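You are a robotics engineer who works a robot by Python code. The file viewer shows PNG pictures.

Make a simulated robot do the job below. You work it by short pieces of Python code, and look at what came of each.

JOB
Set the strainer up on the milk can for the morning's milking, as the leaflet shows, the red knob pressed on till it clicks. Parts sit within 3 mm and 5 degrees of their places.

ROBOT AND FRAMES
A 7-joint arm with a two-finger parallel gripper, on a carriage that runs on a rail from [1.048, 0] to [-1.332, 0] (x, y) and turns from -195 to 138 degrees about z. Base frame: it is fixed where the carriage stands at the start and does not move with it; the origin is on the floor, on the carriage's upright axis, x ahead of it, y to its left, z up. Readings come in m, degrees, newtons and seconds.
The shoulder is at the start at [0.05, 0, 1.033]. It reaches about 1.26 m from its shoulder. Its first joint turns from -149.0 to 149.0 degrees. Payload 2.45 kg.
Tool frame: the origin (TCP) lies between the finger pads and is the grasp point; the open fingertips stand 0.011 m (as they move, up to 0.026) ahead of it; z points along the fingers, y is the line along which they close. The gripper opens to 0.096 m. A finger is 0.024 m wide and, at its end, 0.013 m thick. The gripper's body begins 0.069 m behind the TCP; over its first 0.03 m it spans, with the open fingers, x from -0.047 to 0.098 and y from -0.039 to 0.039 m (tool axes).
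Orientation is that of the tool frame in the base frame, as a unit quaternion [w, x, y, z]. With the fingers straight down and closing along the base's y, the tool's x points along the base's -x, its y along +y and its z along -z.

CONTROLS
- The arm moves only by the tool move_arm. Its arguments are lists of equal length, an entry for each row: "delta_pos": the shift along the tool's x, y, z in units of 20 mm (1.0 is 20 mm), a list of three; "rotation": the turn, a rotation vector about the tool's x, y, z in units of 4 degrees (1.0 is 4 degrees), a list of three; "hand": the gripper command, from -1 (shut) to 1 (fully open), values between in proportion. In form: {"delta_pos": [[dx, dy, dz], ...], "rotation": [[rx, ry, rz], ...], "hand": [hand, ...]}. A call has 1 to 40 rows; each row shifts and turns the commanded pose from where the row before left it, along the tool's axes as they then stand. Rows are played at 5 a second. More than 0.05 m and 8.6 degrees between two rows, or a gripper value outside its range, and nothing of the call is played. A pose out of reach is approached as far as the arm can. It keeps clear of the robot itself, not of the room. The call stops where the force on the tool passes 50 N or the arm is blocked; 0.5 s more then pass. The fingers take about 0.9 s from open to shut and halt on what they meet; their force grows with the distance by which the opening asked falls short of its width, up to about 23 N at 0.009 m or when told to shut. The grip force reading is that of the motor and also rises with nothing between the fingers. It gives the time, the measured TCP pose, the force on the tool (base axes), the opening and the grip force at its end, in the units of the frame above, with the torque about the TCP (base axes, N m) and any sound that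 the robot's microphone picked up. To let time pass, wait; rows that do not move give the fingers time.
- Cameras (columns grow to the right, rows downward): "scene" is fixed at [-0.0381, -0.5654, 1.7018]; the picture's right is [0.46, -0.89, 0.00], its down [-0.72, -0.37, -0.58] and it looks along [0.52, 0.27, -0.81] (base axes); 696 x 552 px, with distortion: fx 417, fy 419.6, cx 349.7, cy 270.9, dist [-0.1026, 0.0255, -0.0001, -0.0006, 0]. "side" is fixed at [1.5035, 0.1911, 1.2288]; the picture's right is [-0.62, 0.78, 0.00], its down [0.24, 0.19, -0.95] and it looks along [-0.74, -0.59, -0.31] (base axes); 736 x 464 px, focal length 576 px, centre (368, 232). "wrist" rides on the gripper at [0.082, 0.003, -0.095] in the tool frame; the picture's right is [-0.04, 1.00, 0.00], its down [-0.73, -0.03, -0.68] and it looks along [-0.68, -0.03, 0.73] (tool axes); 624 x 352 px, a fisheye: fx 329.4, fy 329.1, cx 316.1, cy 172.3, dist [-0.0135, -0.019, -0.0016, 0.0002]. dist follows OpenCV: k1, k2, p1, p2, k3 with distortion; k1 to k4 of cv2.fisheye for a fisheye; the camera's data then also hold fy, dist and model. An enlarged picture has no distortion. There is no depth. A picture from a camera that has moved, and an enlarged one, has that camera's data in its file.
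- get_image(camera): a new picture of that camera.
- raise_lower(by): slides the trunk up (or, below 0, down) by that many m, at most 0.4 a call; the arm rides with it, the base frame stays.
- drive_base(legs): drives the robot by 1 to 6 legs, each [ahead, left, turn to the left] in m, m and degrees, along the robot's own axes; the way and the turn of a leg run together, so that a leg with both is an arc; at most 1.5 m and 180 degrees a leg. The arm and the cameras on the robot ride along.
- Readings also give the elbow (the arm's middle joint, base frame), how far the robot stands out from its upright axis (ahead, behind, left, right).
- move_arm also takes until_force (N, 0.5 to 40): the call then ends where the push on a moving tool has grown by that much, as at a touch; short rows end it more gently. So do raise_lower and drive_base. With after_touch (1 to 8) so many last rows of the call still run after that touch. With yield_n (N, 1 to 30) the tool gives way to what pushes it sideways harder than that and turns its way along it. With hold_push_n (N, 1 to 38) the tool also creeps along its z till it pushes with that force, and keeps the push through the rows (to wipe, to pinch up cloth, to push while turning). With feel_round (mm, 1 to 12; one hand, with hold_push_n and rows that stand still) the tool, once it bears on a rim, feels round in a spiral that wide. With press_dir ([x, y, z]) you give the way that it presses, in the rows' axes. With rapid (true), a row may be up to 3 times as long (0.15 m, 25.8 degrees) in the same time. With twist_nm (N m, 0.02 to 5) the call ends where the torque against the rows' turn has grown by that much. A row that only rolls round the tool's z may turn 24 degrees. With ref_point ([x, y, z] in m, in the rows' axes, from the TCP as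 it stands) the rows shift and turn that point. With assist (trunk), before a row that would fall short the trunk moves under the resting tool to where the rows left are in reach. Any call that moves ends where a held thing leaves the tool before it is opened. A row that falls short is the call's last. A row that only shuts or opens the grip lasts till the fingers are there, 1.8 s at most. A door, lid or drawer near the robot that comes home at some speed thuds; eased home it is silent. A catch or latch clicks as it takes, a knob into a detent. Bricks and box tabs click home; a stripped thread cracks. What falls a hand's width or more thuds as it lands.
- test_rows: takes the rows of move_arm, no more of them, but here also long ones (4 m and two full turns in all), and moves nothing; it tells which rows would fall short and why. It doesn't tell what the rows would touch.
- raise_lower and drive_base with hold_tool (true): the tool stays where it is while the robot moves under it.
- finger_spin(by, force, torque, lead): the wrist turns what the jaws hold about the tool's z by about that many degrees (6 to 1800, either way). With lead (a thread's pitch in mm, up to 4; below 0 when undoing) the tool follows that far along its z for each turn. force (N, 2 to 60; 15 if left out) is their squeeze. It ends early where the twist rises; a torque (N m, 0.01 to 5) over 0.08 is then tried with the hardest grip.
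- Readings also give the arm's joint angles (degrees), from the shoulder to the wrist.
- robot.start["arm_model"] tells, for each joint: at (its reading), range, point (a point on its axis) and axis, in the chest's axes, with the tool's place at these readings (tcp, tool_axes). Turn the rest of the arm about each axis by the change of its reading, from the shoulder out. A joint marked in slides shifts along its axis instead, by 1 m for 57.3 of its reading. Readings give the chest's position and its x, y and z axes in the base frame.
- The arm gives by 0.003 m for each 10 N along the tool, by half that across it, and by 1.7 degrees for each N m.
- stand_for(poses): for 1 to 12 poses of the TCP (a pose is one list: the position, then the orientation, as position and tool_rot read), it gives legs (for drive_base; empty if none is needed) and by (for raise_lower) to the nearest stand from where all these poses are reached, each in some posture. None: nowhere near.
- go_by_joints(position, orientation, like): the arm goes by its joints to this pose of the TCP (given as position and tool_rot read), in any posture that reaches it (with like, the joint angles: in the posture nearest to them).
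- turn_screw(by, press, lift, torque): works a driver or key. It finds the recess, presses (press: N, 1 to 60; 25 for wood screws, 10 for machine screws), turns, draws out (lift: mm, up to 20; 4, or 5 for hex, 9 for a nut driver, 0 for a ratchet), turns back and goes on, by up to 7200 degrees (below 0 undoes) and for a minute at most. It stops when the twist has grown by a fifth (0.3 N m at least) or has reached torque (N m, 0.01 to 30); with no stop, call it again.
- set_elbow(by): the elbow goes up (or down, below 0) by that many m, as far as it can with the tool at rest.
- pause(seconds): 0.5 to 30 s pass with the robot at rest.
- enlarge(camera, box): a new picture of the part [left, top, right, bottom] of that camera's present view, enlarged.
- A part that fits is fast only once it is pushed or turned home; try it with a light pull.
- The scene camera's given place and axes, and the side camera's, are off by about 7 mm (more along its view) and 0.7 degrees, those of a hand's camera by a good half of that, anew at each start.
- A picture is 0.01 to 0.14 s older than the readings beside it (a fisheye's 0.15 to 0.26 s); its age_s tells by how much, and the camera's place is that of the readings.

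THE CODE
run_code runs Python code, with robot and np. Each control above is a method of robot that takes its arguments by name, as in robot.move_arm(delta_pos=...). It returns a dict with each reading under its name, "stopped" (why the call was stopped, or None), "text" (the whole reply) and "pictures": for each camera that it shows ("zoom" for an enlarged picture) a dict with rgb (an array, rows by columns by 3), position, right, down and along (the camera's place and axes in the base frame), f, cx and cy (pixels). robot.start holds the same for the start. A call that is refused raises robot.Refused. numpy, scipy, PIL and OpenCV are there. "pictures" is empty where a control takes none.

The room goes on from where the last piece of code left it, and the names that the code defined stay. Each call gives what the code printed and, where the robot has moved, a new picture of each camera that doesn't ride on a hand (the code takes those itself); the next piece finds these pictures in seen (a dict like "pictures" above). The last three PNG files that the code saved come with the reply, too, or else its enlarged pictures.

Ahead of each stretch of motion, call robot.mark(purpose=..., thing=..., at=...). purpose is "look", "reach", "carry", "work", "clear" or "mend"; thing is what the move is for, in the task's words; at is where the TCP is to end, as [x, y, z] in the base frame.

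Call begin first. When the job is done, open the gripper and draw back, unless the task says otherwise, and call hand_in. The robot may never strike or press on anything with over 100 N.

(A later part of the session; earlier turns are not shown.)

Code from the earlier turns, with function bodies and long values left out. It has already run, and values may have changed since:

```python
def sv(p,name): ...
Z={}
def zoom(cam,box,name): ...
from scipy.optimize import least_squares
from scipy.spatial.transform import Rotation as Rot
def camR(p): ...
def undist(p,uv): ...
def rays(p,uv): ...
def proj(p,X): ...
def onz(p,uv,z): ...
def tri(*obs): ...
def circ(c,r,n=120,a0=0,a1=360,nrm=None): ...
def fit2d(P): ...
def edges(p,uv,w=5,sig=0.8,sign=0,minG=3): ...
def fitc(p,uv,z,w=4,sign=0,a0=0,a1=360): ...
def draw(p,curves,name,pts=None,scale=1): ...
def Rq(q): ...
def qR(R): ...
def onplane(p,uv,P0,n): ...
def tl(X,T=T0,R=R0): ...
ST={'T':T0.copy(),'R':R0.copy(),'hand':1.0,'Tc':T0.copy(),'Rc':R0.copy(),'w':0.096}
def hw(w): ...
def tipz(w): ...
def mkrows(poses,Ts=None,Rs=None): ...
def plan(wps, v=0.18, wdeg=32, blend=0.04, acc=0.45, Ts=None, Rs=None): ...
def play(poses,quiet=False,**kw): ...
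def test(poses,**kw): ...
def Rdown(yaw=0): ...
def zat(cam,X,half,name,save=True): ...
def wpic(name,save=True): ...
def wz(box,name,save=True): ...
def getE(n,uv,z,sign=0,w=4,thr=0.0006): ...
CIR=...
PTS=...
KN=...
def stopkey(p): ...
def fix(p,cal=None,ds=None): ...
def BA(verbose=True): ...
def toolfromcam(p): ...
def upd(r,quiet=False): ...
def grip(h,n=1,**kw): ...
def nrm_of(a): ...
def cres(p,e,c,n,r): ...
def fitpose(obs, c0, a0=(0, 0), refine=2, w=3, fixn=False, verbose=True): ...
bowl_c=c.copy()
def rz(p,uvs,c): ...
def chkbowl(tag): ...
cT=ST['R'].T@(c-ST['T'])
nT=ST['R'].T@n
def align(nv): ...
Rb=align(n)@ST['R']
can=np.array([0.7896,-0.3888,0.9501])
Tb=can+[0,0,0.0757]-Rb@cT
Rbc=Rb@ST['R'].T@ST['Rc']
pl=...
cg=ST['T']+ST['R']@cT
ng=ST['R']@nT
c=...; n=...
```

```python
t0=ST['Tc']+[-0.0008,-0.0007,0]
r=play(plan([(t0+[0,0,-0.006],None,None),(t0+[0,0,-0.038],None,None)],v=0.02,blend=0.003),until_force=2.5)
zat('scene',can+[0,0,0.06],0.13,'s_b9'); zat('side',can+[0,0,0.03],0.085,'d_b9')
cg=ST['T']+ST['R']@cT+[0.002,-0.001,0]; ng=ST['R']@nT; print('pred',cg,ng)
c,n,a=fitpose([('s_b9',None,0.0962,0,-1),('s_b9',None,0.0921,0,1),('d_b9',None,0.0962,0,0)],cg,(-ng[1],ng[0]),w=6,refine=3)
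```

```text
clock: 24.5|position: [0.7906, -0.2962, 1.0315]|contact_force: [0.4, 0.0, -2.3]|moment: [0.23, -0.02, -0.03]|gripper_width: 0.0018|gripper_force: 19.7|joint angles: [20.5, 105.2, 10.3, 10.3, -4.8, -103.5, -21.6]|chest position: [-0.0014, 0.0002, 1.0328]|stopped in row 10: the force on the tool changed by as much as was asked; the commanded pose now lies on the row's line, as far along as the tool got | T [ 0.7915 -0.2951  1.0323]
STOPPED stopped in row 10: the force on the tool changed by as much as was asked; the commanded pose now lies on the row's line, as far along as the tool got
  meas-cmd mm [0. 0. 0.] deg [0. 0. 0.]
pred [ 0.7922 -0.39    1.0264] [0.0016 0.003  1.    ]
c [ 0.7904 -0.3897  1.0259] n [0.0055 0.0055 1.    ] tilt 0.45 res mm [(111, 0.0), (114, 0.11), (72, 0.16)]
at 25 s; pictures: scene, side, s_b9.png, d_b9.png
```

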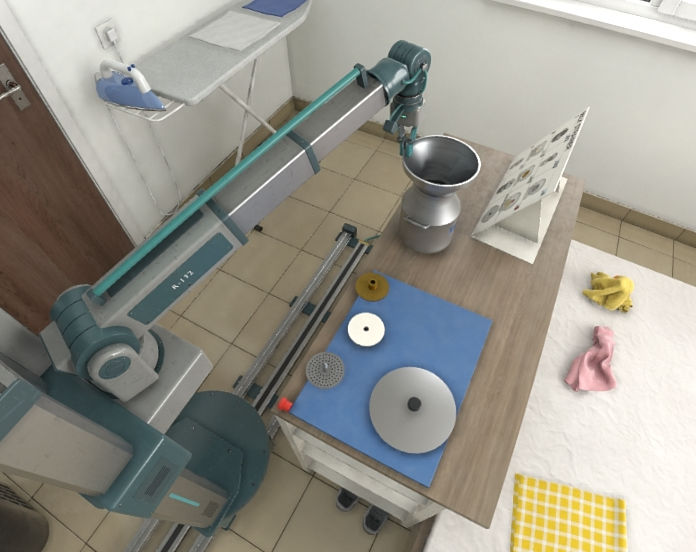

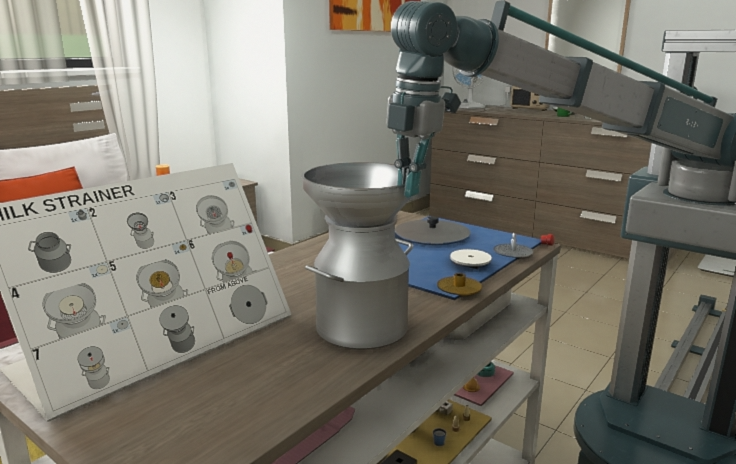

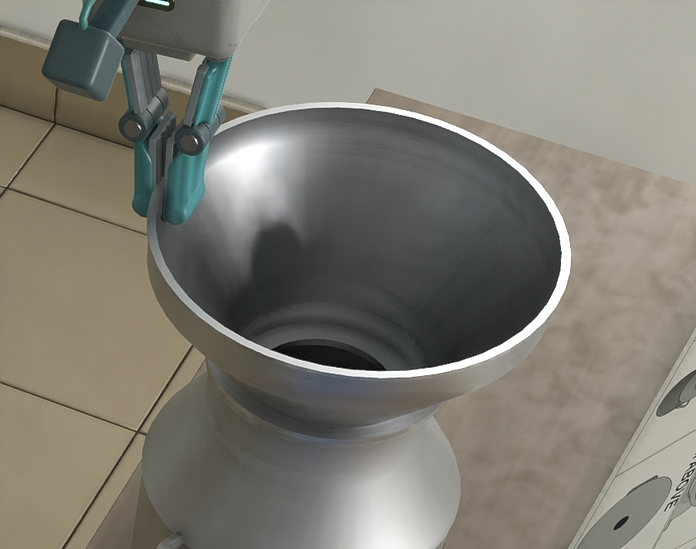

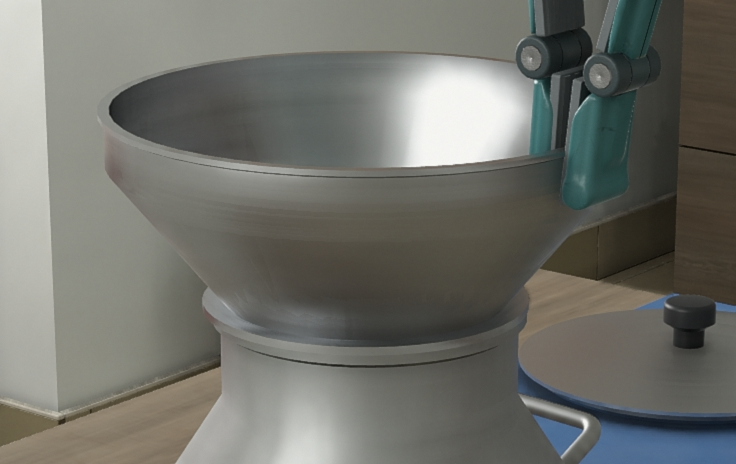

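```python
robot.mark(purpose='clear',thing='strainer bowl',at=[0.70,-0.29,1.085])
r=grip(hw(0.028))
r=play(plan([(ST['Tc']+[0,0.003,0.05],None,None),([0.70,-0.30,1.085],Rdown(),hw(0.035))],v=0.12,blend=0.02))
zat('scene',can+[0,0,0.06],0.13,'s_b10'); zat('side',can+[0,0,0.03],0.085,'d_b10'); wpic('w10')
bc,n,a=fitpose([('s_b10',None,0.0962,0,-1),('s_b10',None,0.0921,0,1),('d_b10',None,0.0962,0,0)],c,w=6,refine=3)
ps,pd=fix(Z['s_knob']),fix(Z['d_knob'])
print(tri((ps,(296,256)),(pd,(437,265))),tri((ps,(411,313)),(pd,(298,262))))
```

```text
clock: 25.3|position: [0.7906, -0.2963, 1.0317]|contact_force: [-0.1, -0.1, 0.2]|mean force: [0.03, 0.0, -0.84]|moment: [-0.01, -0.03, 0.03]|gripper_width: 0.0278|gripper_force: 0.1|joint angles: [20.5, 105.2, 10.3, 10.3, -4.8, -103.5, -21.6]|chest position: [-0.0015, 0.0003, 1.0329] | T [ 0.7916 -0.2953  1.0324]
  meas-cmd mm [ 0.097  -0.1648  0.0934] deg [ 0.026   0.0012 -0.0053]
clock: 27.5|position: [0.6996, -0.299, 1.0833]|contact_force: [-0.3, 0.6, -0.3]|moment: [-0.04, -0.02, -0.02]|gripper_width: 0.0355|gripper_force: 0.1|joint angles: [24.6, 110.5, 8.7, 8.7, -0.2, -110.2, -24.7]|chest position: [-0.0015, 0.0003, 1.0329] | T [ 0.7003 -0.2992  1.0841]
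  meas-cmd mm [ 0.2989  0.8281 -0.926 ] deg [-0.2627 -0.1813 -0.0256]
c [ 0.7902 -0.3899  1.0255] n [0.0011 0.0004 1.    ] tilt 0.07 res mm [(113, 0.1), (107, 0.11), (75, 0.11)]
(array([ 0.1585, -0.2881,  0.7643]), [0.0, 0.0]) (array([ 0.1604, -0.3138,  0.76  ]), [0.0, 0.0])
at 28 s; pictures: scene, side, s_b10.png, d_b10.png, w10.png
```

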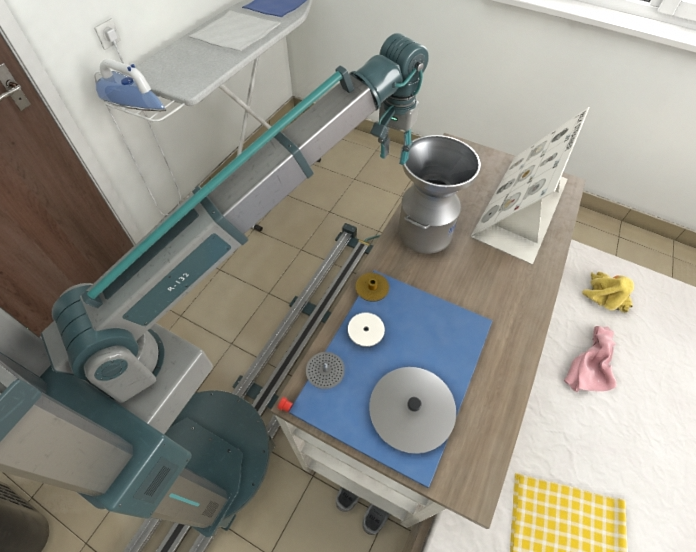

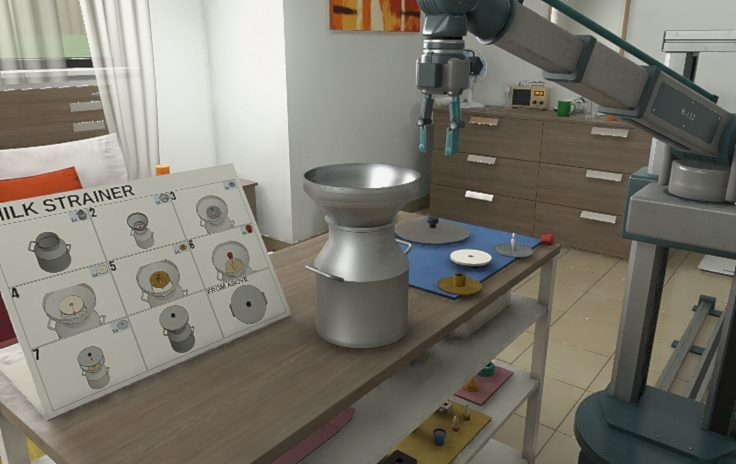

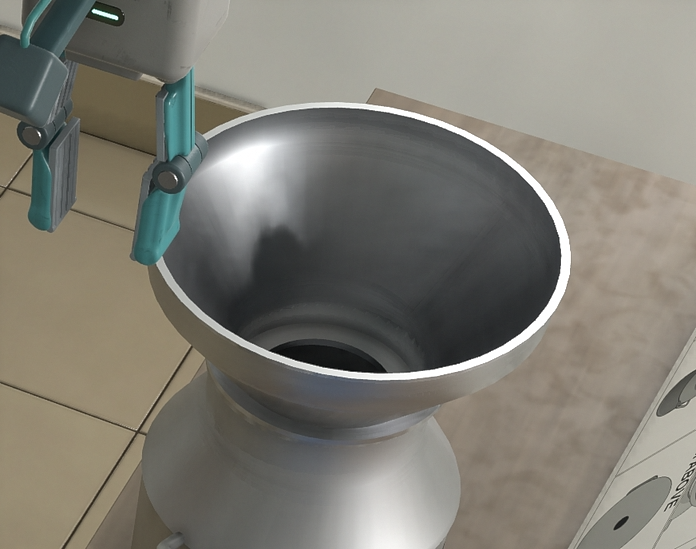

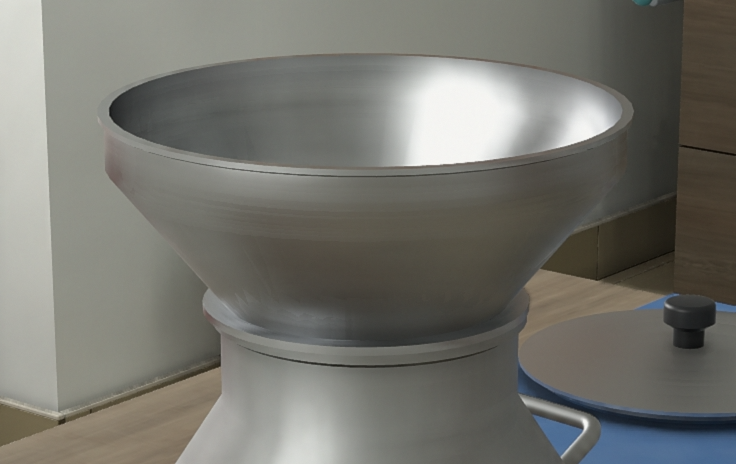

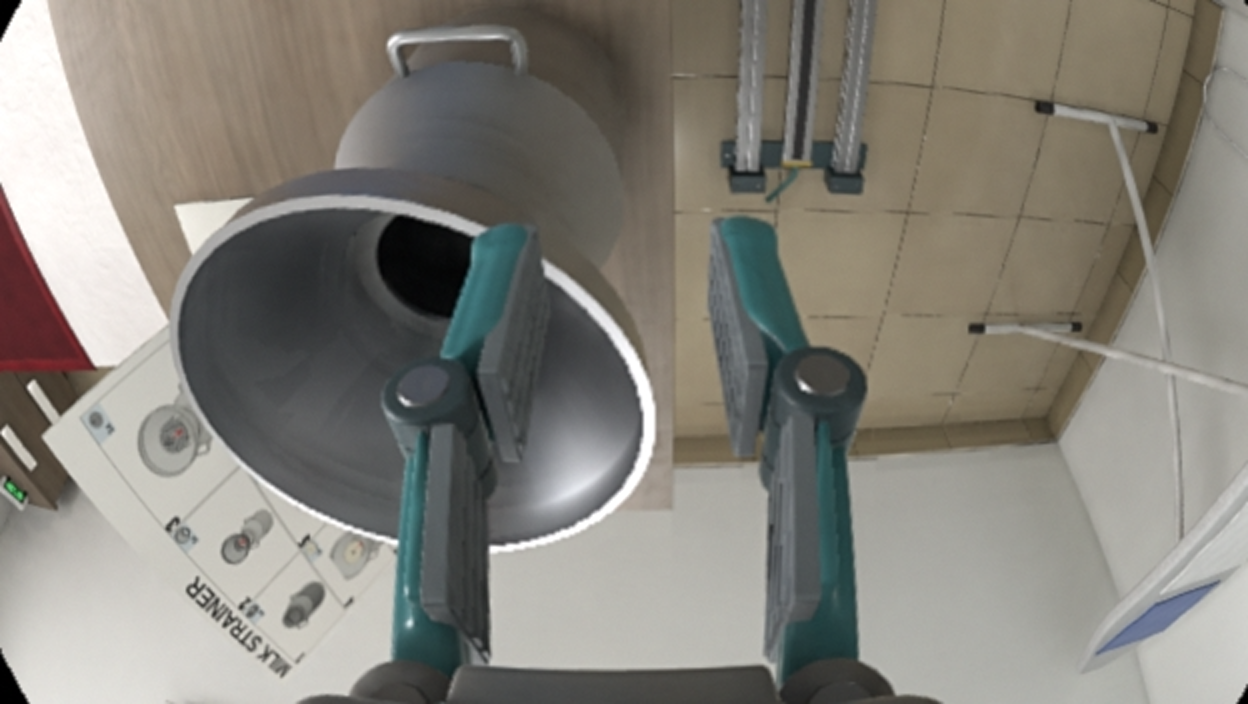

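```python
wz([70,70,340,290],'w10_bowl',False)
def Rknob(axis):
    z=np.array(axis,float); z/=np.linalg.norm(z); x=np.array([0,0,1.])-z*z[2]; x/=np.linalg.norm(x); return np.c_[x,np.cross(z,x),z]
kax=np.array([0.073,-0.984,-0.17]); Rk=Rknob(kax); Tk=np.array([0.1585,-0.2881,0.7643])-Rk[:,2]*0.008
def PO(T,R): return [float(v) for v in T]+[float(v) for v in qR(R)]
A=[PO([0.276,-0.339,0.80],Rdown()),PO([0.79,-0.39,1.11],Rdown()),PO([0.79,-0.39,0.97],Rdown()),PO([0.411,-0.379,0.78],Rdown()),PO([0.285,-0.559,0.81],Rdown())]
B=[PO(Tk,Rk),PO(Tk-Rk[:,2]*0.05,Rk)]
print(robot.stand_for(poses=A)['text']); print(robot.stand_for(poses=B)['text']); print(robot.stand_for(poses=A+B)['text'])
def ik(T,R,bx=0,dz=0):
    Wp=np.array(T)-R[:,2]*0.2166; v=Wp-[0.05+bx,0,1.033+dz]; L=np.linalg.norm(v); u=v/L
    q1=-np.degrees(np.arctan2(u[1],u[0])); q2=90+np.degrees(np.arcsin(u[2])); s=(L-0.46)/2*57.3
    q6=-np.degrees(np.arccos(u@R[:,2])); a0=np.cross(u,[0,0,1.]); a0/=np.linalg.norm(a0)
    a=np.cross(R[:,2],u); a/=np.linalg.norm(a); q5=np.degrees(np.arctan2(np.cross(a0,a)@u,a0@a))
    q7=np.degrees(np.arctan2(np.cross(-a,R[:,1])@R[:,2],-a@R[:,1]))
    return np.round([q1,q2,s,q5,q6,q7],1)
print(ik(ST['T'],ST['R']))
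for bx,dz in((-0.15,0.12),(-0.18,0.09),(-0.2,0.1),(-0.21,0.08),(-0.35,0)):
    print(bx,dz,ik(Tk,Rk,bx,dz),ik(Tk-Rk[:,2]*0.05+[0,0,0.02],Rk,bx,dz),ik([0.79,-0.39,1.11],Rdown(),bx,dz),ik([0.276,-0.339,0.80],Rdown(),bx,dz))
```

```text
legs: [[-0.0752, 0.0, 0.0]]
by: 0.1
legs: [[-0.3002, -0.0001, 0.0]]
by: 0.1
legs: None
by: None
[  24.7  110.5    8.7   -0.2 -110.3  -24.7]
-0.15 0.12 [  15.5   35.6   -0.8 -100.5  -70.6  -35.5] [  4.4  36.6  -1.7 -91.  -77.  -37.2] [  23.7  100.1   15.1    0.  -100.1  -23.7] [ 42.   74.9   1.8   0.  -74.9 -42. ]
-0.18 0.09 [ 13.9  41.2  -1.  -97.3 -70.7 -41.5] [  3.9  42.7  -1.8 -89.3 -77.3 -43.4] [  23.   101.5   16.     0.  -101.5  -23. ] [ 39.9  78.6   2.3   0.  -78.6 -39.9]
-0.2 0.1 [ 13.   42.2  -0.4 -96.2 -71.2 -42.7] [  3.6  43.7  -1.2 -88.8 -77.5 -44.5] [  22.5  100.8   16.5    0.  -100.8  -22.5] [ 38.5  77.9   2.8   0.  -77.9 -38.5]
-0.21 0.08 [ 12.6  44.9  -0.6 -95.  -71.2 -45.5] [  3.5  46.7  -1.4 -88.1 -77.7 -47.5] [  22.3  101.7   16.9    0.  -101.7  -22.3] [ 37.9  80.1   2.9   0.  -80.1 -37.9]
-0.35 0 [  8.7  62.7   1.2 -87.  -74.1 -64.3] [  2.4  65.3   0.7 -83.8 -80.  -66.4] [  19.7  104.2   21.     0.  -104.2  -19.7] [ 30.5  88.6   6.    0.  -88.6 -30.5]
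at 28 s; pictures: scene, side, 116_zoom.png
```

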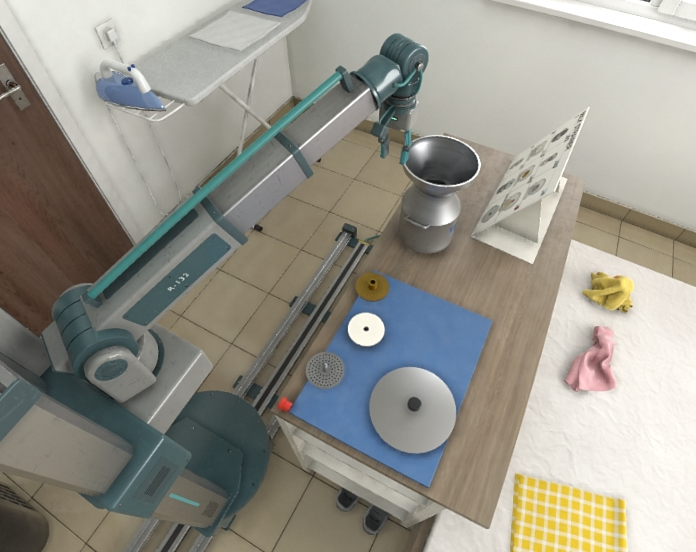

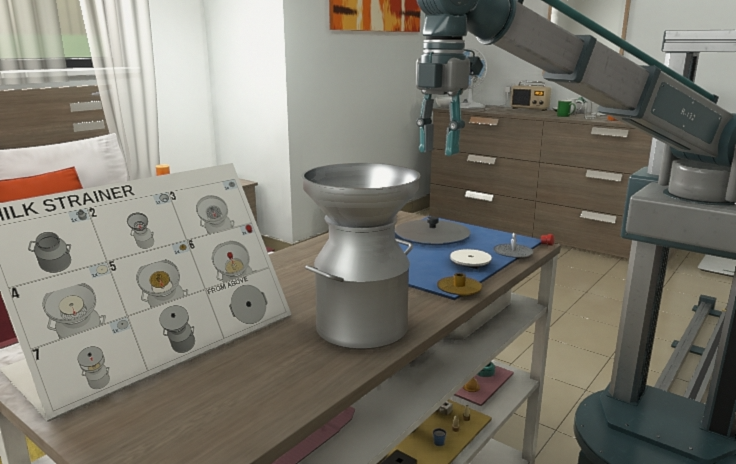

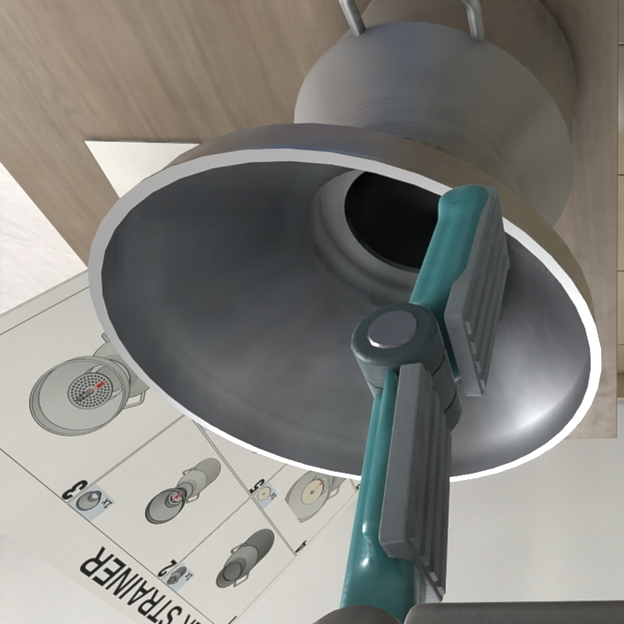

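```python
def drive(dx):
    r=robot.drive_base(legs=[[dx,0,0]]); upd(r); print([l for l in r['text'].split('\n') if l.startswith('robot x')]); ST['Tc']=ST['T'].copy(); ST['Rc']=ST['R'].copy(); return r
pin=np.array([0.2759,-0.339,0.8013])
robot.mark(purpose='reach',thing='perforated disc',at=[pin[0],pin[1],0.798])
drive(-0.14)
pl=plan([([0.30,-0.337,0.90],Rdown(),hw(0.036)),([pin[0],pin[1],0.845],Rdown(),None)]); test(pl)
r=play(pl)
wpic('w11'); zat('scene',[pin[0],pin[1],0.81],0.08,'s_p11'); zat('side',[pin[0],pin[1],0.82],0.075,'d_p11')
```

```text
clock: 29.1|position: [0.5567, -0.3, 1.0833]|contact_force: [1.3, 0.2, 0.8]|moment: [0.01, -0.04, -0.01]|gripper_width: 0.0355|gripper_force: 0.1|joint angles: [24.6, 110.5, 8.7, 8.7, -0.2, -110.2, -24.7]|chest position: [-0.142, -0.0006, 1.0326] | T [ 0.5582 -0.2997  1.0833]
['robot x, y, heading: [-0.1465, -0.0002, -0.4]']
13 rows: every row is in reach
clock: 32.2|position: [0.2767, -0.3385, 0.8453]|contact_force: [0.5, -0.6, -0.7]|moment: [0.0, 0.0, 0.04]|gripper_width: 0.0355|gripper_force: 0.0|joint angles: [42.5, 93.3, 1.1, 1.1, -0.1, -93.0, -42.5]|chest position: [-0.1424, -0.0006, 1.0326] | T [ 0.2758 -0.3381  0.8454]
  meas-cmd mm [-0.0511  0.8753  0.4258] deg [-0.2045 -0.15    0.0097]
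at 32 s; pictures: scene, side, w11.png, s_p11.png, d_p11.png
```

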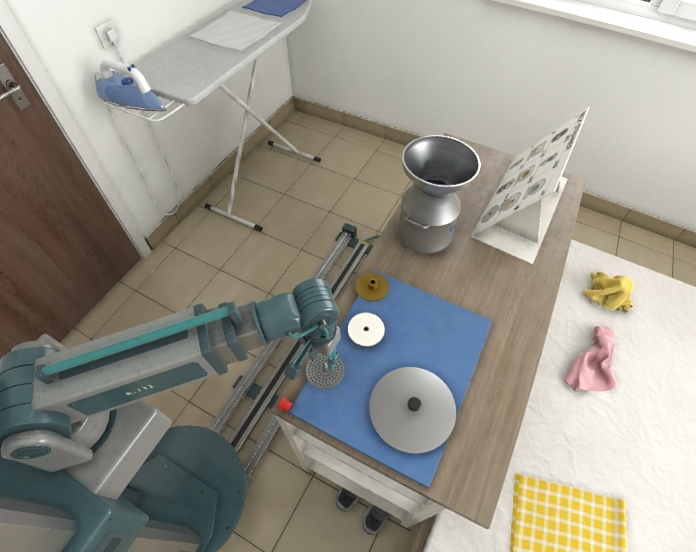

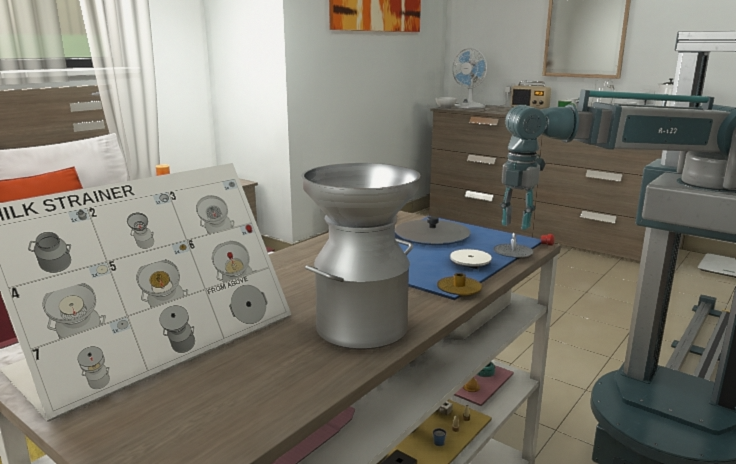

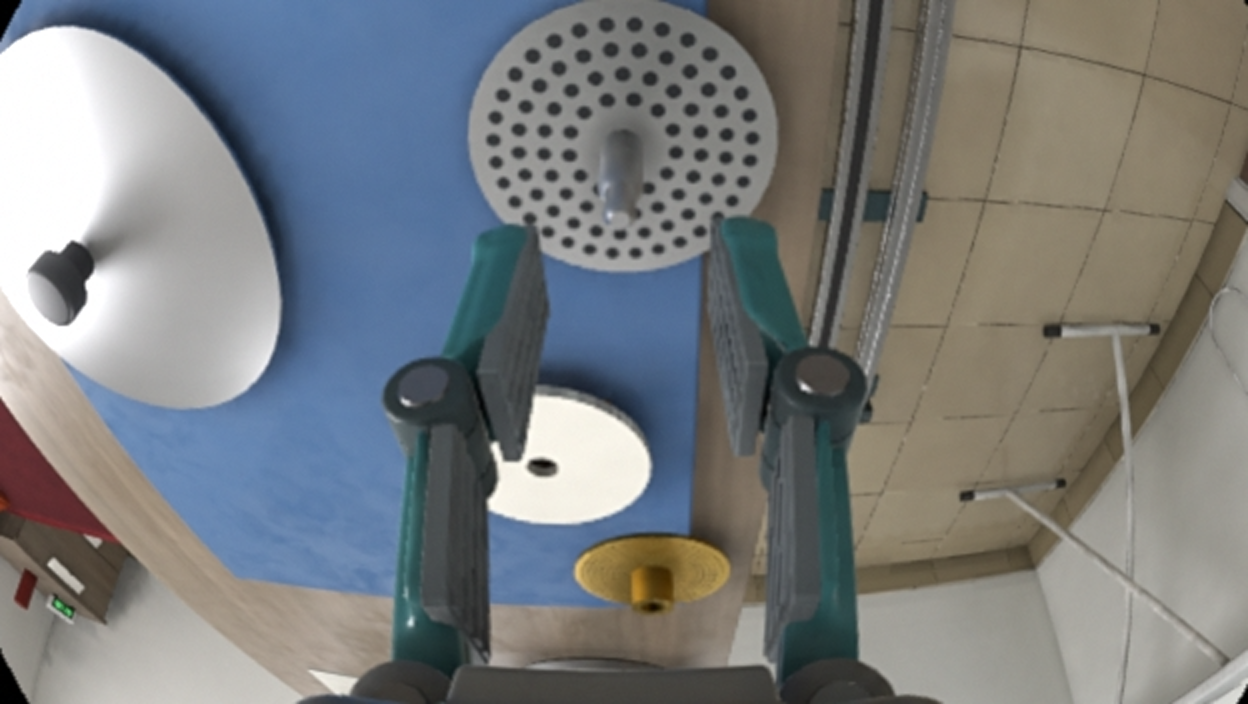

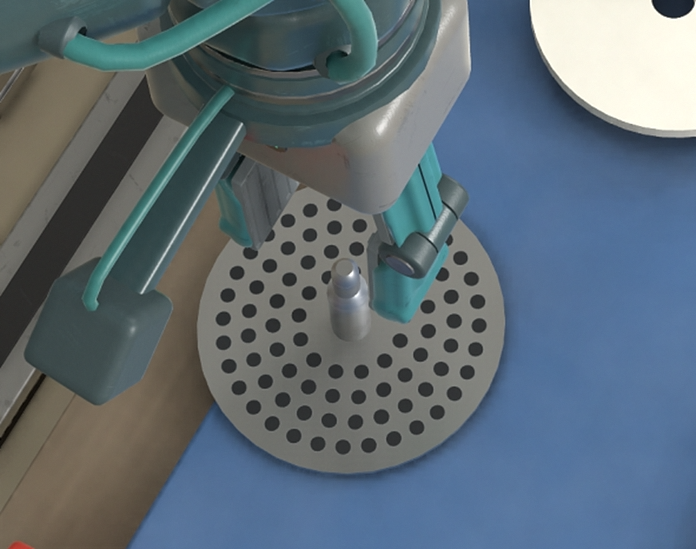

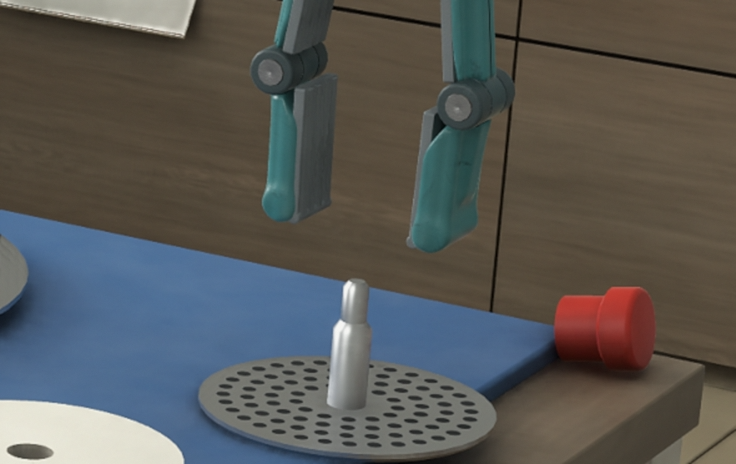

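```python
wz([220,0,400,145],'w11_perf'); wz([180,95,445,275],'w11_fin'); wz([0,5,150,215],'w11_lid')
```

```text
at 32 s; pictures: w11_perf.png, w11_fin.png, w11_lid.png
```

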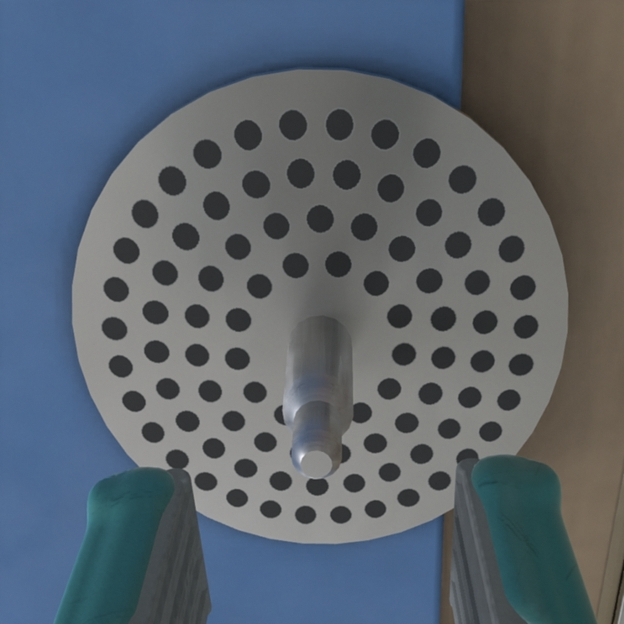

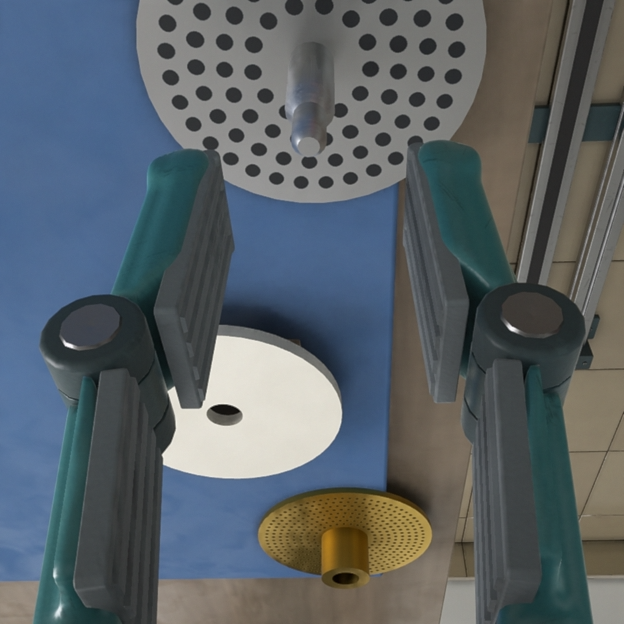

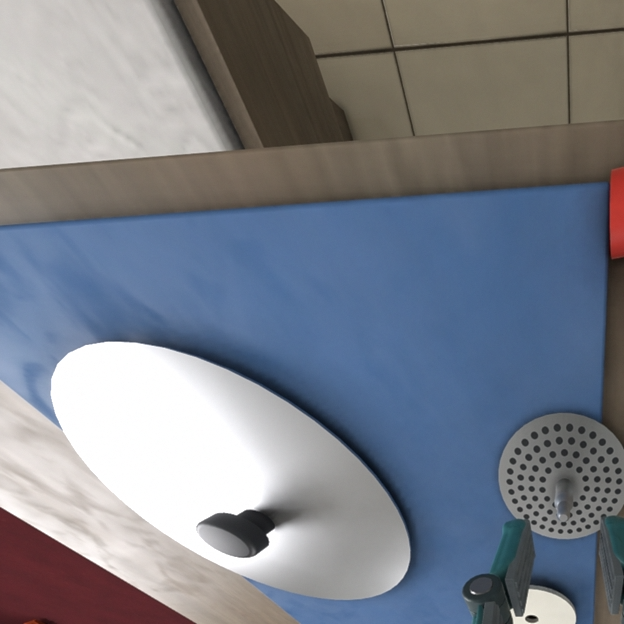

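```python
def autoE(n,c4,sign=0,w=8,thr=0.0004):
    p=fix(Z[n]); z=c4[2]; x=np.array([c4[0],c4[1],c4[3]])
    for ww in (w,3,2.5):
        e=edges(p,proj(p,circ([x[0],x[1],z],x[2])),ww,sign=sign); x,res=fit2d(onz(p,e,z))
    P=onz(p,e,z); e=e[np.abs(np.hypot(P[:,0]-x[0],P[:,1]-x[1])-x[2])<thr]; print(n,round(z,4),x,round(res,5),len(e)); return (n,e)
CIR['perf'][1].append(autoE('w11_perf',CIR['perf'][0]))
CIR['filter'][1].append(autoE('w5_filter',CIR['filter'][0],-1)); CIR['filter'][1].append(autoE('w11_fin',CIR['filter'][0],-1,w=4))
CIR['brass'][1].append(autoE('w5_brass',CIR['brass'][0],w=4)); CIR['bhole'][1].append(autoE('w5_brass',CIR['bhole'][0],1))
b4=np.r_[bc,0.0921]; CIR['bowl2']=(b4,[autoE('s_b10',b4,1,w=3),autoE('d_b10',b4,0,w=2.5),autoE('w10_bowl',b4,1,w=5)])
b4=np.r_[bowl_c-[0,0,0.0965],0.036]; CIR['hole1']=(b4,[autoE('s_b4',b4,1,w=3),autoE('w5_neck',b4,1),autoE('w4_bowl',b4,1,w=4)])
PTS['pintop'][1].extend([('w11_perf',(316,464)),('s_p11',(344,268)),('d_p11',(356,281))])
KN+= [('d_p11',(269,71),-1,-1),('d_p11',(457,107),-1,1),('s_p11',(398,264),1,-1),('w11_fin',(90,326),1,-1),('w11_fin',(532,313),1,1),('s_b10',(169,179),1,-1),('s_b10',(32,136),1,1),('w10_bowl',(391,328),1,-1)]
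kn,ds,C,P=BA()
```

```text
w11_perf 0.7601 [ 0.2763 -0.3397  0.0457] 4e-05 109
w5_filter 0.7744 [ 0.4129 -0.378   0.0447] 4e-05 103
w11_fin 0.7744 [ 0.4105 -0.3791  0.0448] 2e-05 73
w5_brass 0.7604 [ 0.5389 -0.335   0.0453] 0.00019 25
w5_brass 0.7814 [ 0.539  -0.334   0.0067] 0.0 120
s_b10 1.0255 [ 0.7902 -0.3899  0.0919] 0.00011 103
d_b10 1.0255 [ 0.7904 -0.3896  0.092 ] 0.00011 87
w10_bowl 1.0255 [ 0.7911 -0.3893  0.0919] 0.00012 104
s_b4 0.7612 [ 0.4412 -0.5424  0.036 ] 1e-05 120
w5_neck 0.7612 [ 0.4431 -0.5388  0.0355] 4e-05 120
w4_bowl 0.7612 [ 0.4435 -0.5415  0.0361] 1e-05 120
   brass w5_brass rms mm 0.49
  kn s_p11 [ 0.7205 -0.3523  0.1712]
cost 47.81869906344133
scene [ 1.9491 -1.854  10.3937] [-0.4861 -0.0529 -0.2238]
side [-3.9115 -0.5418  2.9561] [-0.1372  0.2216 -0.0328]
wrist [ 1.8423 -4.7011  1.9736] [-0.1022  0.1208  0.0499]
kn [ 0.0135  0.0133 -0.0724  0.0511  0.0241]
stop [ 0.2758 -0.3381  0.8454] [0.195  0.6217 0.4131] [-0.0545 -0.1183 -0.0921]
stop [ 0.4408 -0.4489  0.8646] [-0.8719 -1.5057  0.9296] [-0.0266  0.0084 -0.0274]
stop [ 0.4999 -0.4928  0.8911] [-0.19   -0.1765 -0.7979] [ 0.0169 -0.0002  0.0004]
stop [ 0.5256 -0.4637  0.934 ] [ 0.5325 -0.0952 -0.1799] [-0.1469 -0.0606 -0.0385]
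stop [ 0.6797 -0.3202  1.0606] [ 0.3802  0.9916 -0.0732] [0.1929 0.0329 0.1694]
stop [ 0.7003 -0.2992  1.0841] [ 0.0023 -0.0498 -0.1717] [ 0.0261  0.132  -0.0037]
stop [ 0.9084 -0.0947  1.1286] [-0.2306 -0.005  -0.0181] [ 0.007  -0.0102  0.0116]
filter [ 0.4121 -0.3793  0.7745  0.0451] sd [0.4648 0.4054 1.3347 0.0952]
brass [ 0.5392 -0.3355  0.7606  0.0451] sd [0.4494 0.3842 1.3317 0.0887]
bhole [ 0.5392 -0.3354  0.7817  0.0067] sd [0.4419 0.3732 1.3232 0.0657]
perf [ 0.2768 -0.3392  0.7603  0.046 ] sd [0.5549 0.4897 1.3548 0.0984]
bowlo [ 0.5238 -0.5609  0.8581  0.096 ] sd [0.6145 0.4363 1.4236 0.179 ]
bowli [ 0.5238 -0.5609  0.8581  0.0919] sd [0.6133 0.4359 1.4237 0.1741]
bowlhole [ 0.524  -0.5609  0.7621  0.0359] sd [0.6659 0.479  1.566  0.1098]
cano [ 0.7898 -0.3884  0.9501  0.058 ] sd [0.4705 0.4006 1.2987 0.1143]
cani [ 0.7897 -0.3884  0.9502  0.0539] sd [0.4689 0.4    1.2993 0.11  ]
bowl2 [ 0.7904 -0.3895  1.0254  0.0919] sd [0.4607 0.3929 1.2948 0.1542]
hole1 [ 0.4431 -0.542   0.7596  0.0361] sd [0.5893 0.4654 1.519  0.111 ]
tcorner [ 0.1372 -0.2744  0.7489] sd [0.8298 0.748  1.4822]
pintop [ 0.2768 -0.3392  0.8013] sd [0.6091 0.5302 1.3769]
lidtop [ 0.2862 -0.5586  0.8004] sd [0.743  0.6548 1.4422]
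at 32 s; pictures: none, as the robot has not moved
```

```python
def wcirc(n,c4,sign=0,w=8):
    _,e=autoE(n,c4,sign,w); p=fix(Z[n])
    s=least_squares(lambda x:cres(p,e,x,np.array([0,0,1.]),c4[3]),c4[:3],loss='cauchy',f_scale=0.0002); return s.x,len(e)
cp_,ne=wcirc('w11_perf',C['perf']); print(cp_)
d=np.array([0.2766,-0.3398,0.798])-ST['T']
r=play(plan([(ST['Tc']+d*[1,1,0.3],None,None),(ST['Tc']+d,None,hw(0.03))],v=0.06,blend=0.006))
wz([200,20,420,200],'w12_perf'); zat('side',[pin[0],pin[1],0.79],0.05,'d_p12')
cp_,ne=wcirc('w12_perf',C['perf']); print(cp_,ne,cp_-ST['T'])
if ne>50 and np.linalg.norm((cp_-ST['T'])[:2])<0.002:
    r=play([(ST['Tc'],ST['Rc'],hw(0.02)),(ST['Tc'],ST['Rc'],-1)])
    wz([200,20,420,200],'w13_perf'); zat('side',[pin[0],pin[1],0.79],0.05,'d_p12')
    cp_,ne=wcirc('w13_perf',C['perf']); print(cp_,ne,cp_-ST['T'])
```

```text
w11_perf 0.7603 [ 0.2762 -0.3397  0.0458] 4e-05 109
[ 0.2766 -0.3398  0.7594]
clock: 34.0|position: [0.2766, -0.34, 0.7979]|contact_force: [0.2, 0.3, -0.1]|moment: [0.03, 0.0, 0.01]|gripper_width: 0.0297|gripper_force: 0.0|joint angles: [42.7, 87.9, 1.2, 1.2, 0.0, -87.8, -42.7]|chest position: [-0.1424, -0.0006, 1.0326] | T [ 0.2757 -0.3411  0.798 ]
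  meas-cmd mm [-0.9822 -0.3902  0.4033] deg [-0.0537  0.0173 -0.0532]
w12_perf 0.7603 [ 0.2781 -0.3401  0.0466] 5e-05 98
[ 0.2769 -0.3401  0.762 ] 98 [ 0.0012  0.001  -0.036 ]
clock: 35.2|position: [0.2767, -0.34, 0.7979]|contact_force: [0.0, 0.4, 0.0]|mean force: [0.08, 0.0, 0.25]|moment: [0.04, 0.03, -0.01]|gripper_width: 0.0119|gripper_force: 23.4|joint angles: [42.7, 87.9, 1.2, 1.2, 0.0, -87.8, -42.7]|chest position: [-0.1424, -0.0006, 1.0326] | T [ 0.2757 -0.341   0.798 ]
  meas-cmd mm [-0.9917 -0.3508  0.394 ] deg [-0.0252  0.0229 -0.0586]
w13_perf 0.7603 [ 0.2776 -0.3409  0.0465] 4e-05 98
[ 0.2766 -0.3408  0.7617] 98 [ 0.001   0.0002 -0.0363]
at 35 s; pictures: scene, side, w12_perf.png, w13_perf.png, d_p12.png
```

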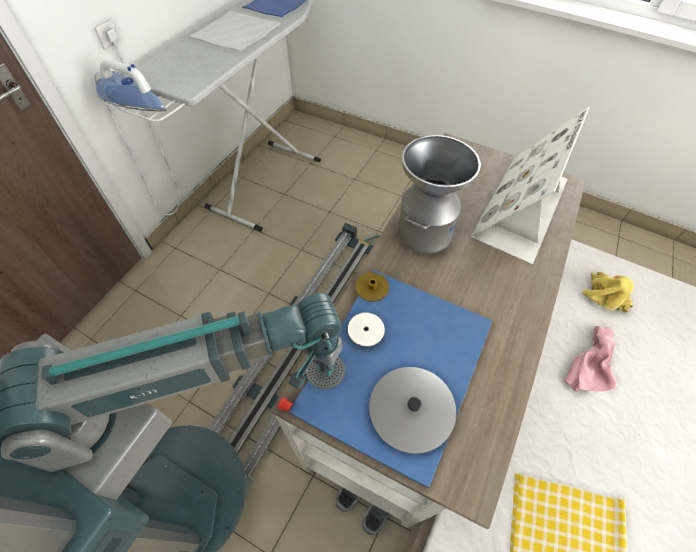

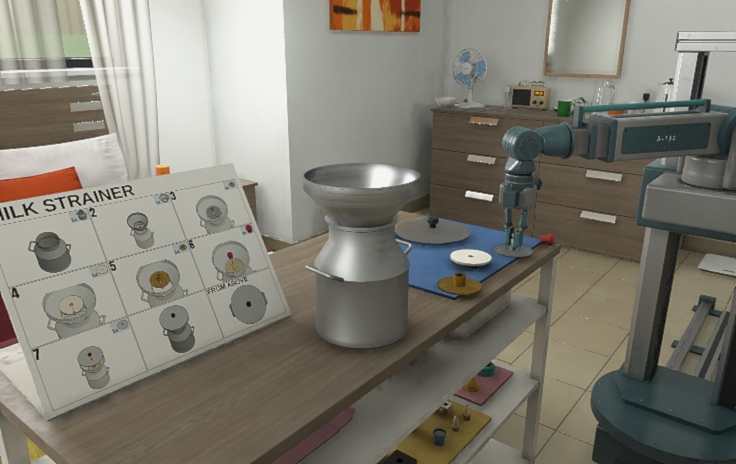

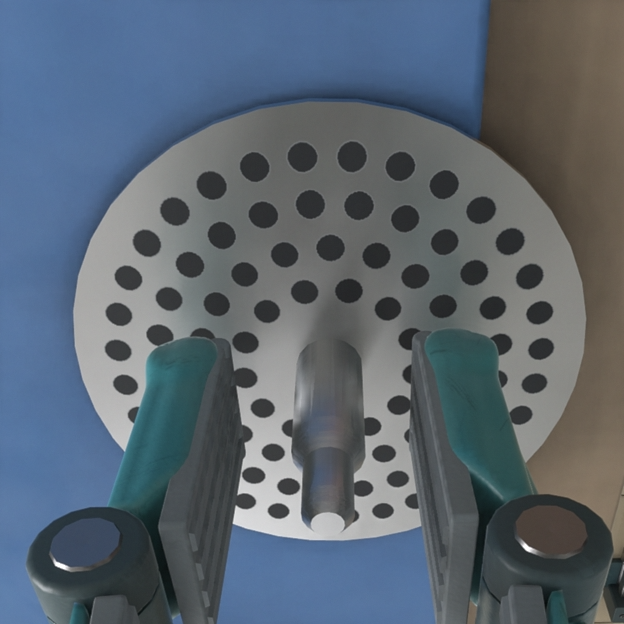

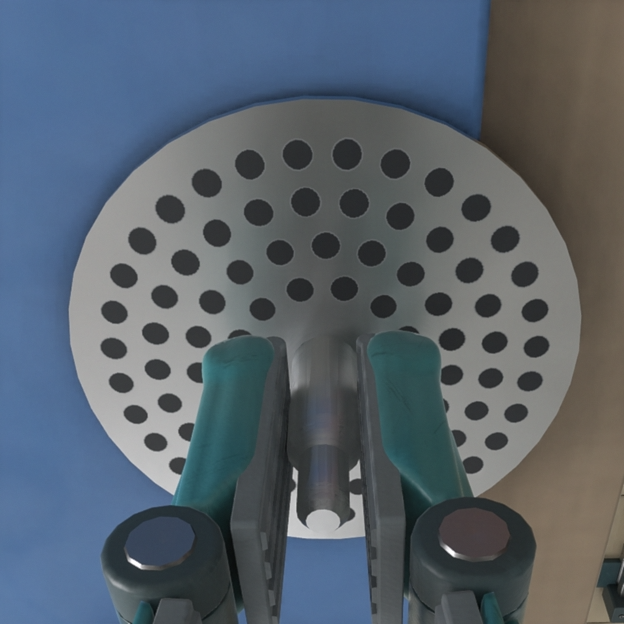

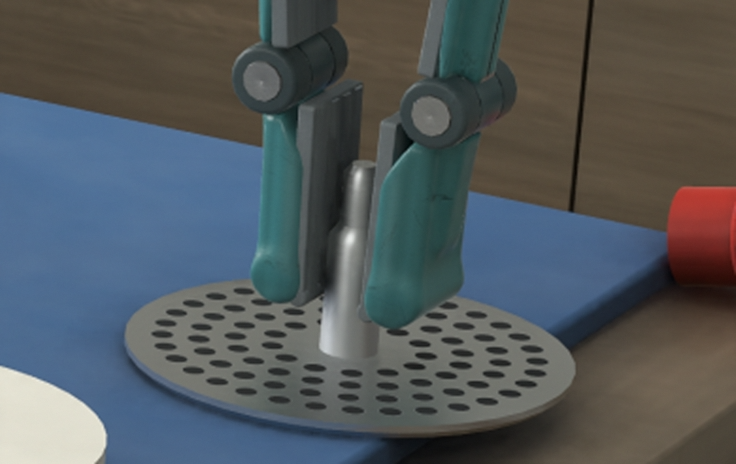

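```python
dT=ST['R'].T@(cp_-ST['T']); bc=C['bowl2'][:3].copy()
robot.mark(purpose='carry',thing='perforated disc',at=[bc[0]-0.001,bc[1],0.968])
top=np.array([bc[0]-0.001,bc[1],1.105])
pl=plan([(ST['Tc']+[0,0,0.07],None,None),([0.58,-0.37,1.105],None,None),(top,None,None),([top[0],top[1],1.025],None,None)],v=0.2,blend=0.04); test(pl)
r=play(pl)
wz([200,20,420,200],'w14_perf'); wz([20,0,610,352],'w14_bowl'); zat('scene',bc+[0,0,-0.01],0.11,'s_14'); zat('side',bc+[0,0,0.01],0.075,'d_14',False)
def held(n,r_,dT,sign=0,w=8):
    cg=ST['T']+ST['R']@dT; ng=-ST['R'][:,2]
    return fitpose([(n,None,r_,0,sign)],cg,(-ng[1],ng[0]),w=w,refine=3)
cd,nd,_=held('w14_perf',0.046,dT)
cb,ne=wcirc('w14_bowl',np.r_[bc,0.0919],1); print('bowl',cb,ne,'disc-bowl',cd-cb)
```

```text
21 rows: every row is in reach
clock: 40.0|position: [0.7882, -0.3882, 1.025]|contact_force: [0.0, -0.4, 0.2]|moment: [-0.01, -0.02, -0.02]|gripper_width: 0.0119|gripper_force: 22.7|joint angles: [23.8, 102.3, 15.0, 15.0, -0.1, -102.2, -23.8]|chest position: [-0.1424, -0.0006, 1.0326] | T [ 0.7883 -0.3875  1.0253]
  meas-cmd mm [-1.1334  1.9417  0.3058] deg [ 0.0407  0.0642 -0.0057]
c [ 0.7893 -0.3873  0.989 ] n [-0.0036 -0.0033  1.    ] tilt 0.28 res mm [(103, 0.03)]
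w14_bowl 1.0254 [ 0.7894 -0.3881  0.0904] 0.00012 92
bowl [ 0.7908 -0.3882  1.0239] 92 disc-bowl [-0.0015  0.0009 -0.035 ]
at 40 s; pictures: scene, side, w14_perf.png, w14_bowl.png, s_14.png
```

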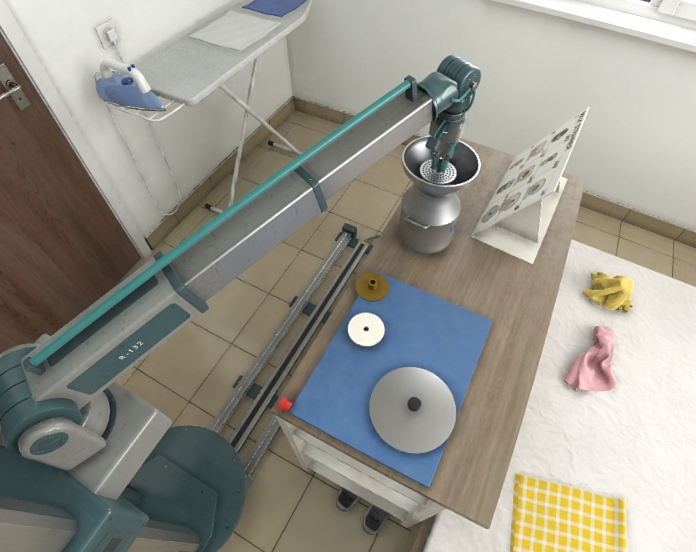

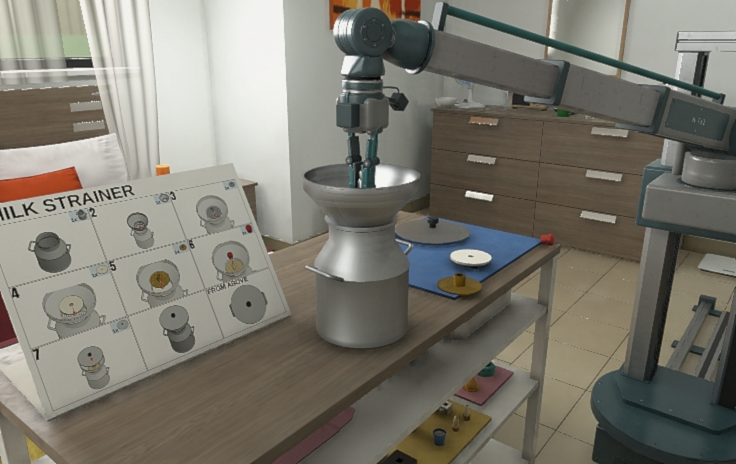

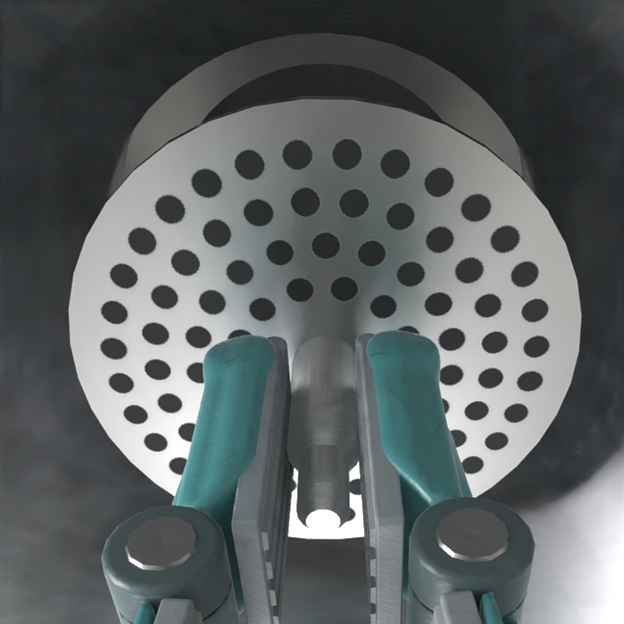

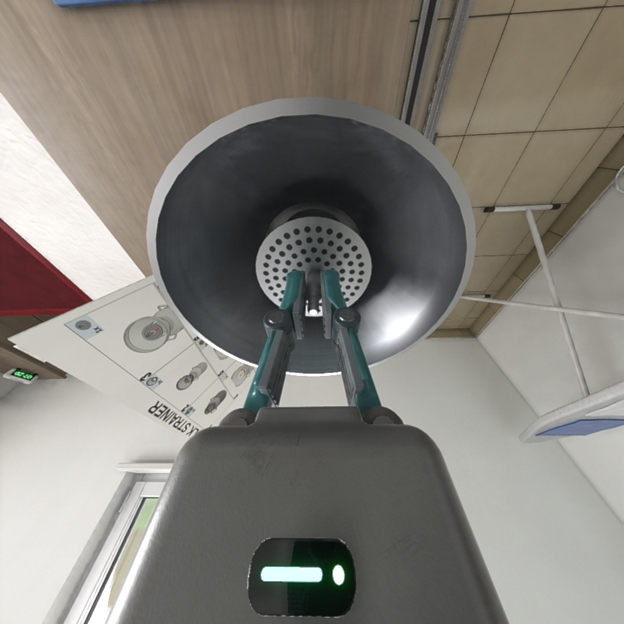

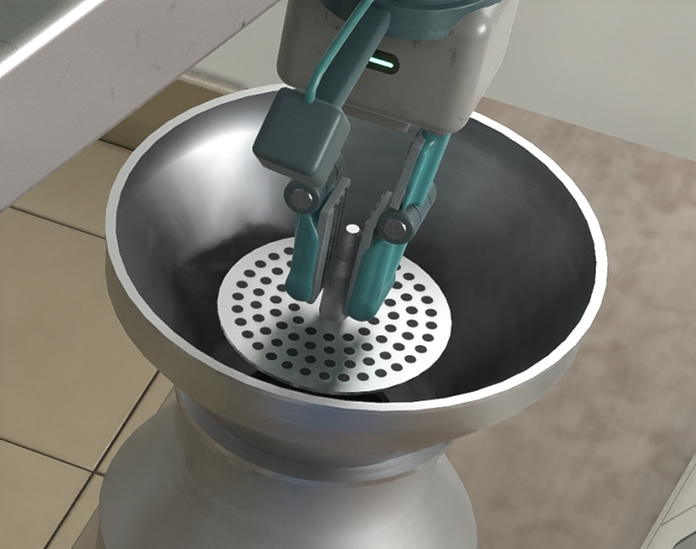

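```python
def bowlpose(nw,nz,c0):
    return fitpose([(nw,None,0.0919,0,1),(nw,None,0.096,0,0),(nz,None,0.0478,-0.0727,-1,115,245)],c0,w=4,refine=3,fixn=True)[0]
cb=bowlpose('w14_bowl','w14_perf',cb); print(cd-cb)
print(fitpose([('s_14',None,0.046,0,-1)],cd,w=5,fixn=True)[0])
d=np.r_[(cb-cd)[:2],-0.029]
r=play(plan([(ST['Tc']+d*[1,1,0.4],None,None),(ST['Tc']+d,None,None)],v=0.04,blend=0.005))
wz([200,20,420,200],'w15_perf'); wz([20,0,610,352],'w15_bowl')
cd,nd,_=held('w15_perf',0.046,dT); cb,ne=wcirc('w15_bowl',np.r_[cb,0.0919],1); print('bowl',cb,ne,'disc-bowl',cd-cb)
```

```text
c [ 0.7908 -0.3883  1.024 ] n [ 0. -0.  1.] tilt 0.0 res mm [(110, 0.12), (84, 0.12), (5, 0.45)]
[-0.0016  0.001  -0.035 ]
c [ 0.7865 -0.389   0.9909] n [-0.  0.  1.] tilt 0.0 res mm [(90, 0.01)]
[ 0.7865 -0.389   0.9909]
clock: 41.4|position: [0.7905, -0.3879, 0.9978]|contact_force: [0.0, 0.3, -0.7]|moment: [0.02, 0.03, 0.01]|gripper_width: 0.0119|gripper_force: 22.8|joint angles: [23.8, 100.6, 14.9, 14.9, -0.1, -100.5, -23.7]|chest position: [-0.1424, -0.0006, 1.0326] | T [ 0.7901 -0.3882  0.9983]
  meas-cmd mm [-0.8731  2.1921  2.3081] deg [ 0.036  -0.0067 -0.0744]
c [ 0.7911 -0.388   0.962 ] n [-0.004  -0.0031  1.    ] tilt 0.29 res mm [(102, 0.04)]
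w15_bowl 1.024 [ 0.7913 -0.3882  0.0927] 0.00016 84
bowl [ 0.7905 -0.3882  1.0245] 84 disc-bowl [ 0.0006  0.0002 -0.0625]
at 41 s; pictures: scene, side, w15_perf.png, w15_bowl.png
```

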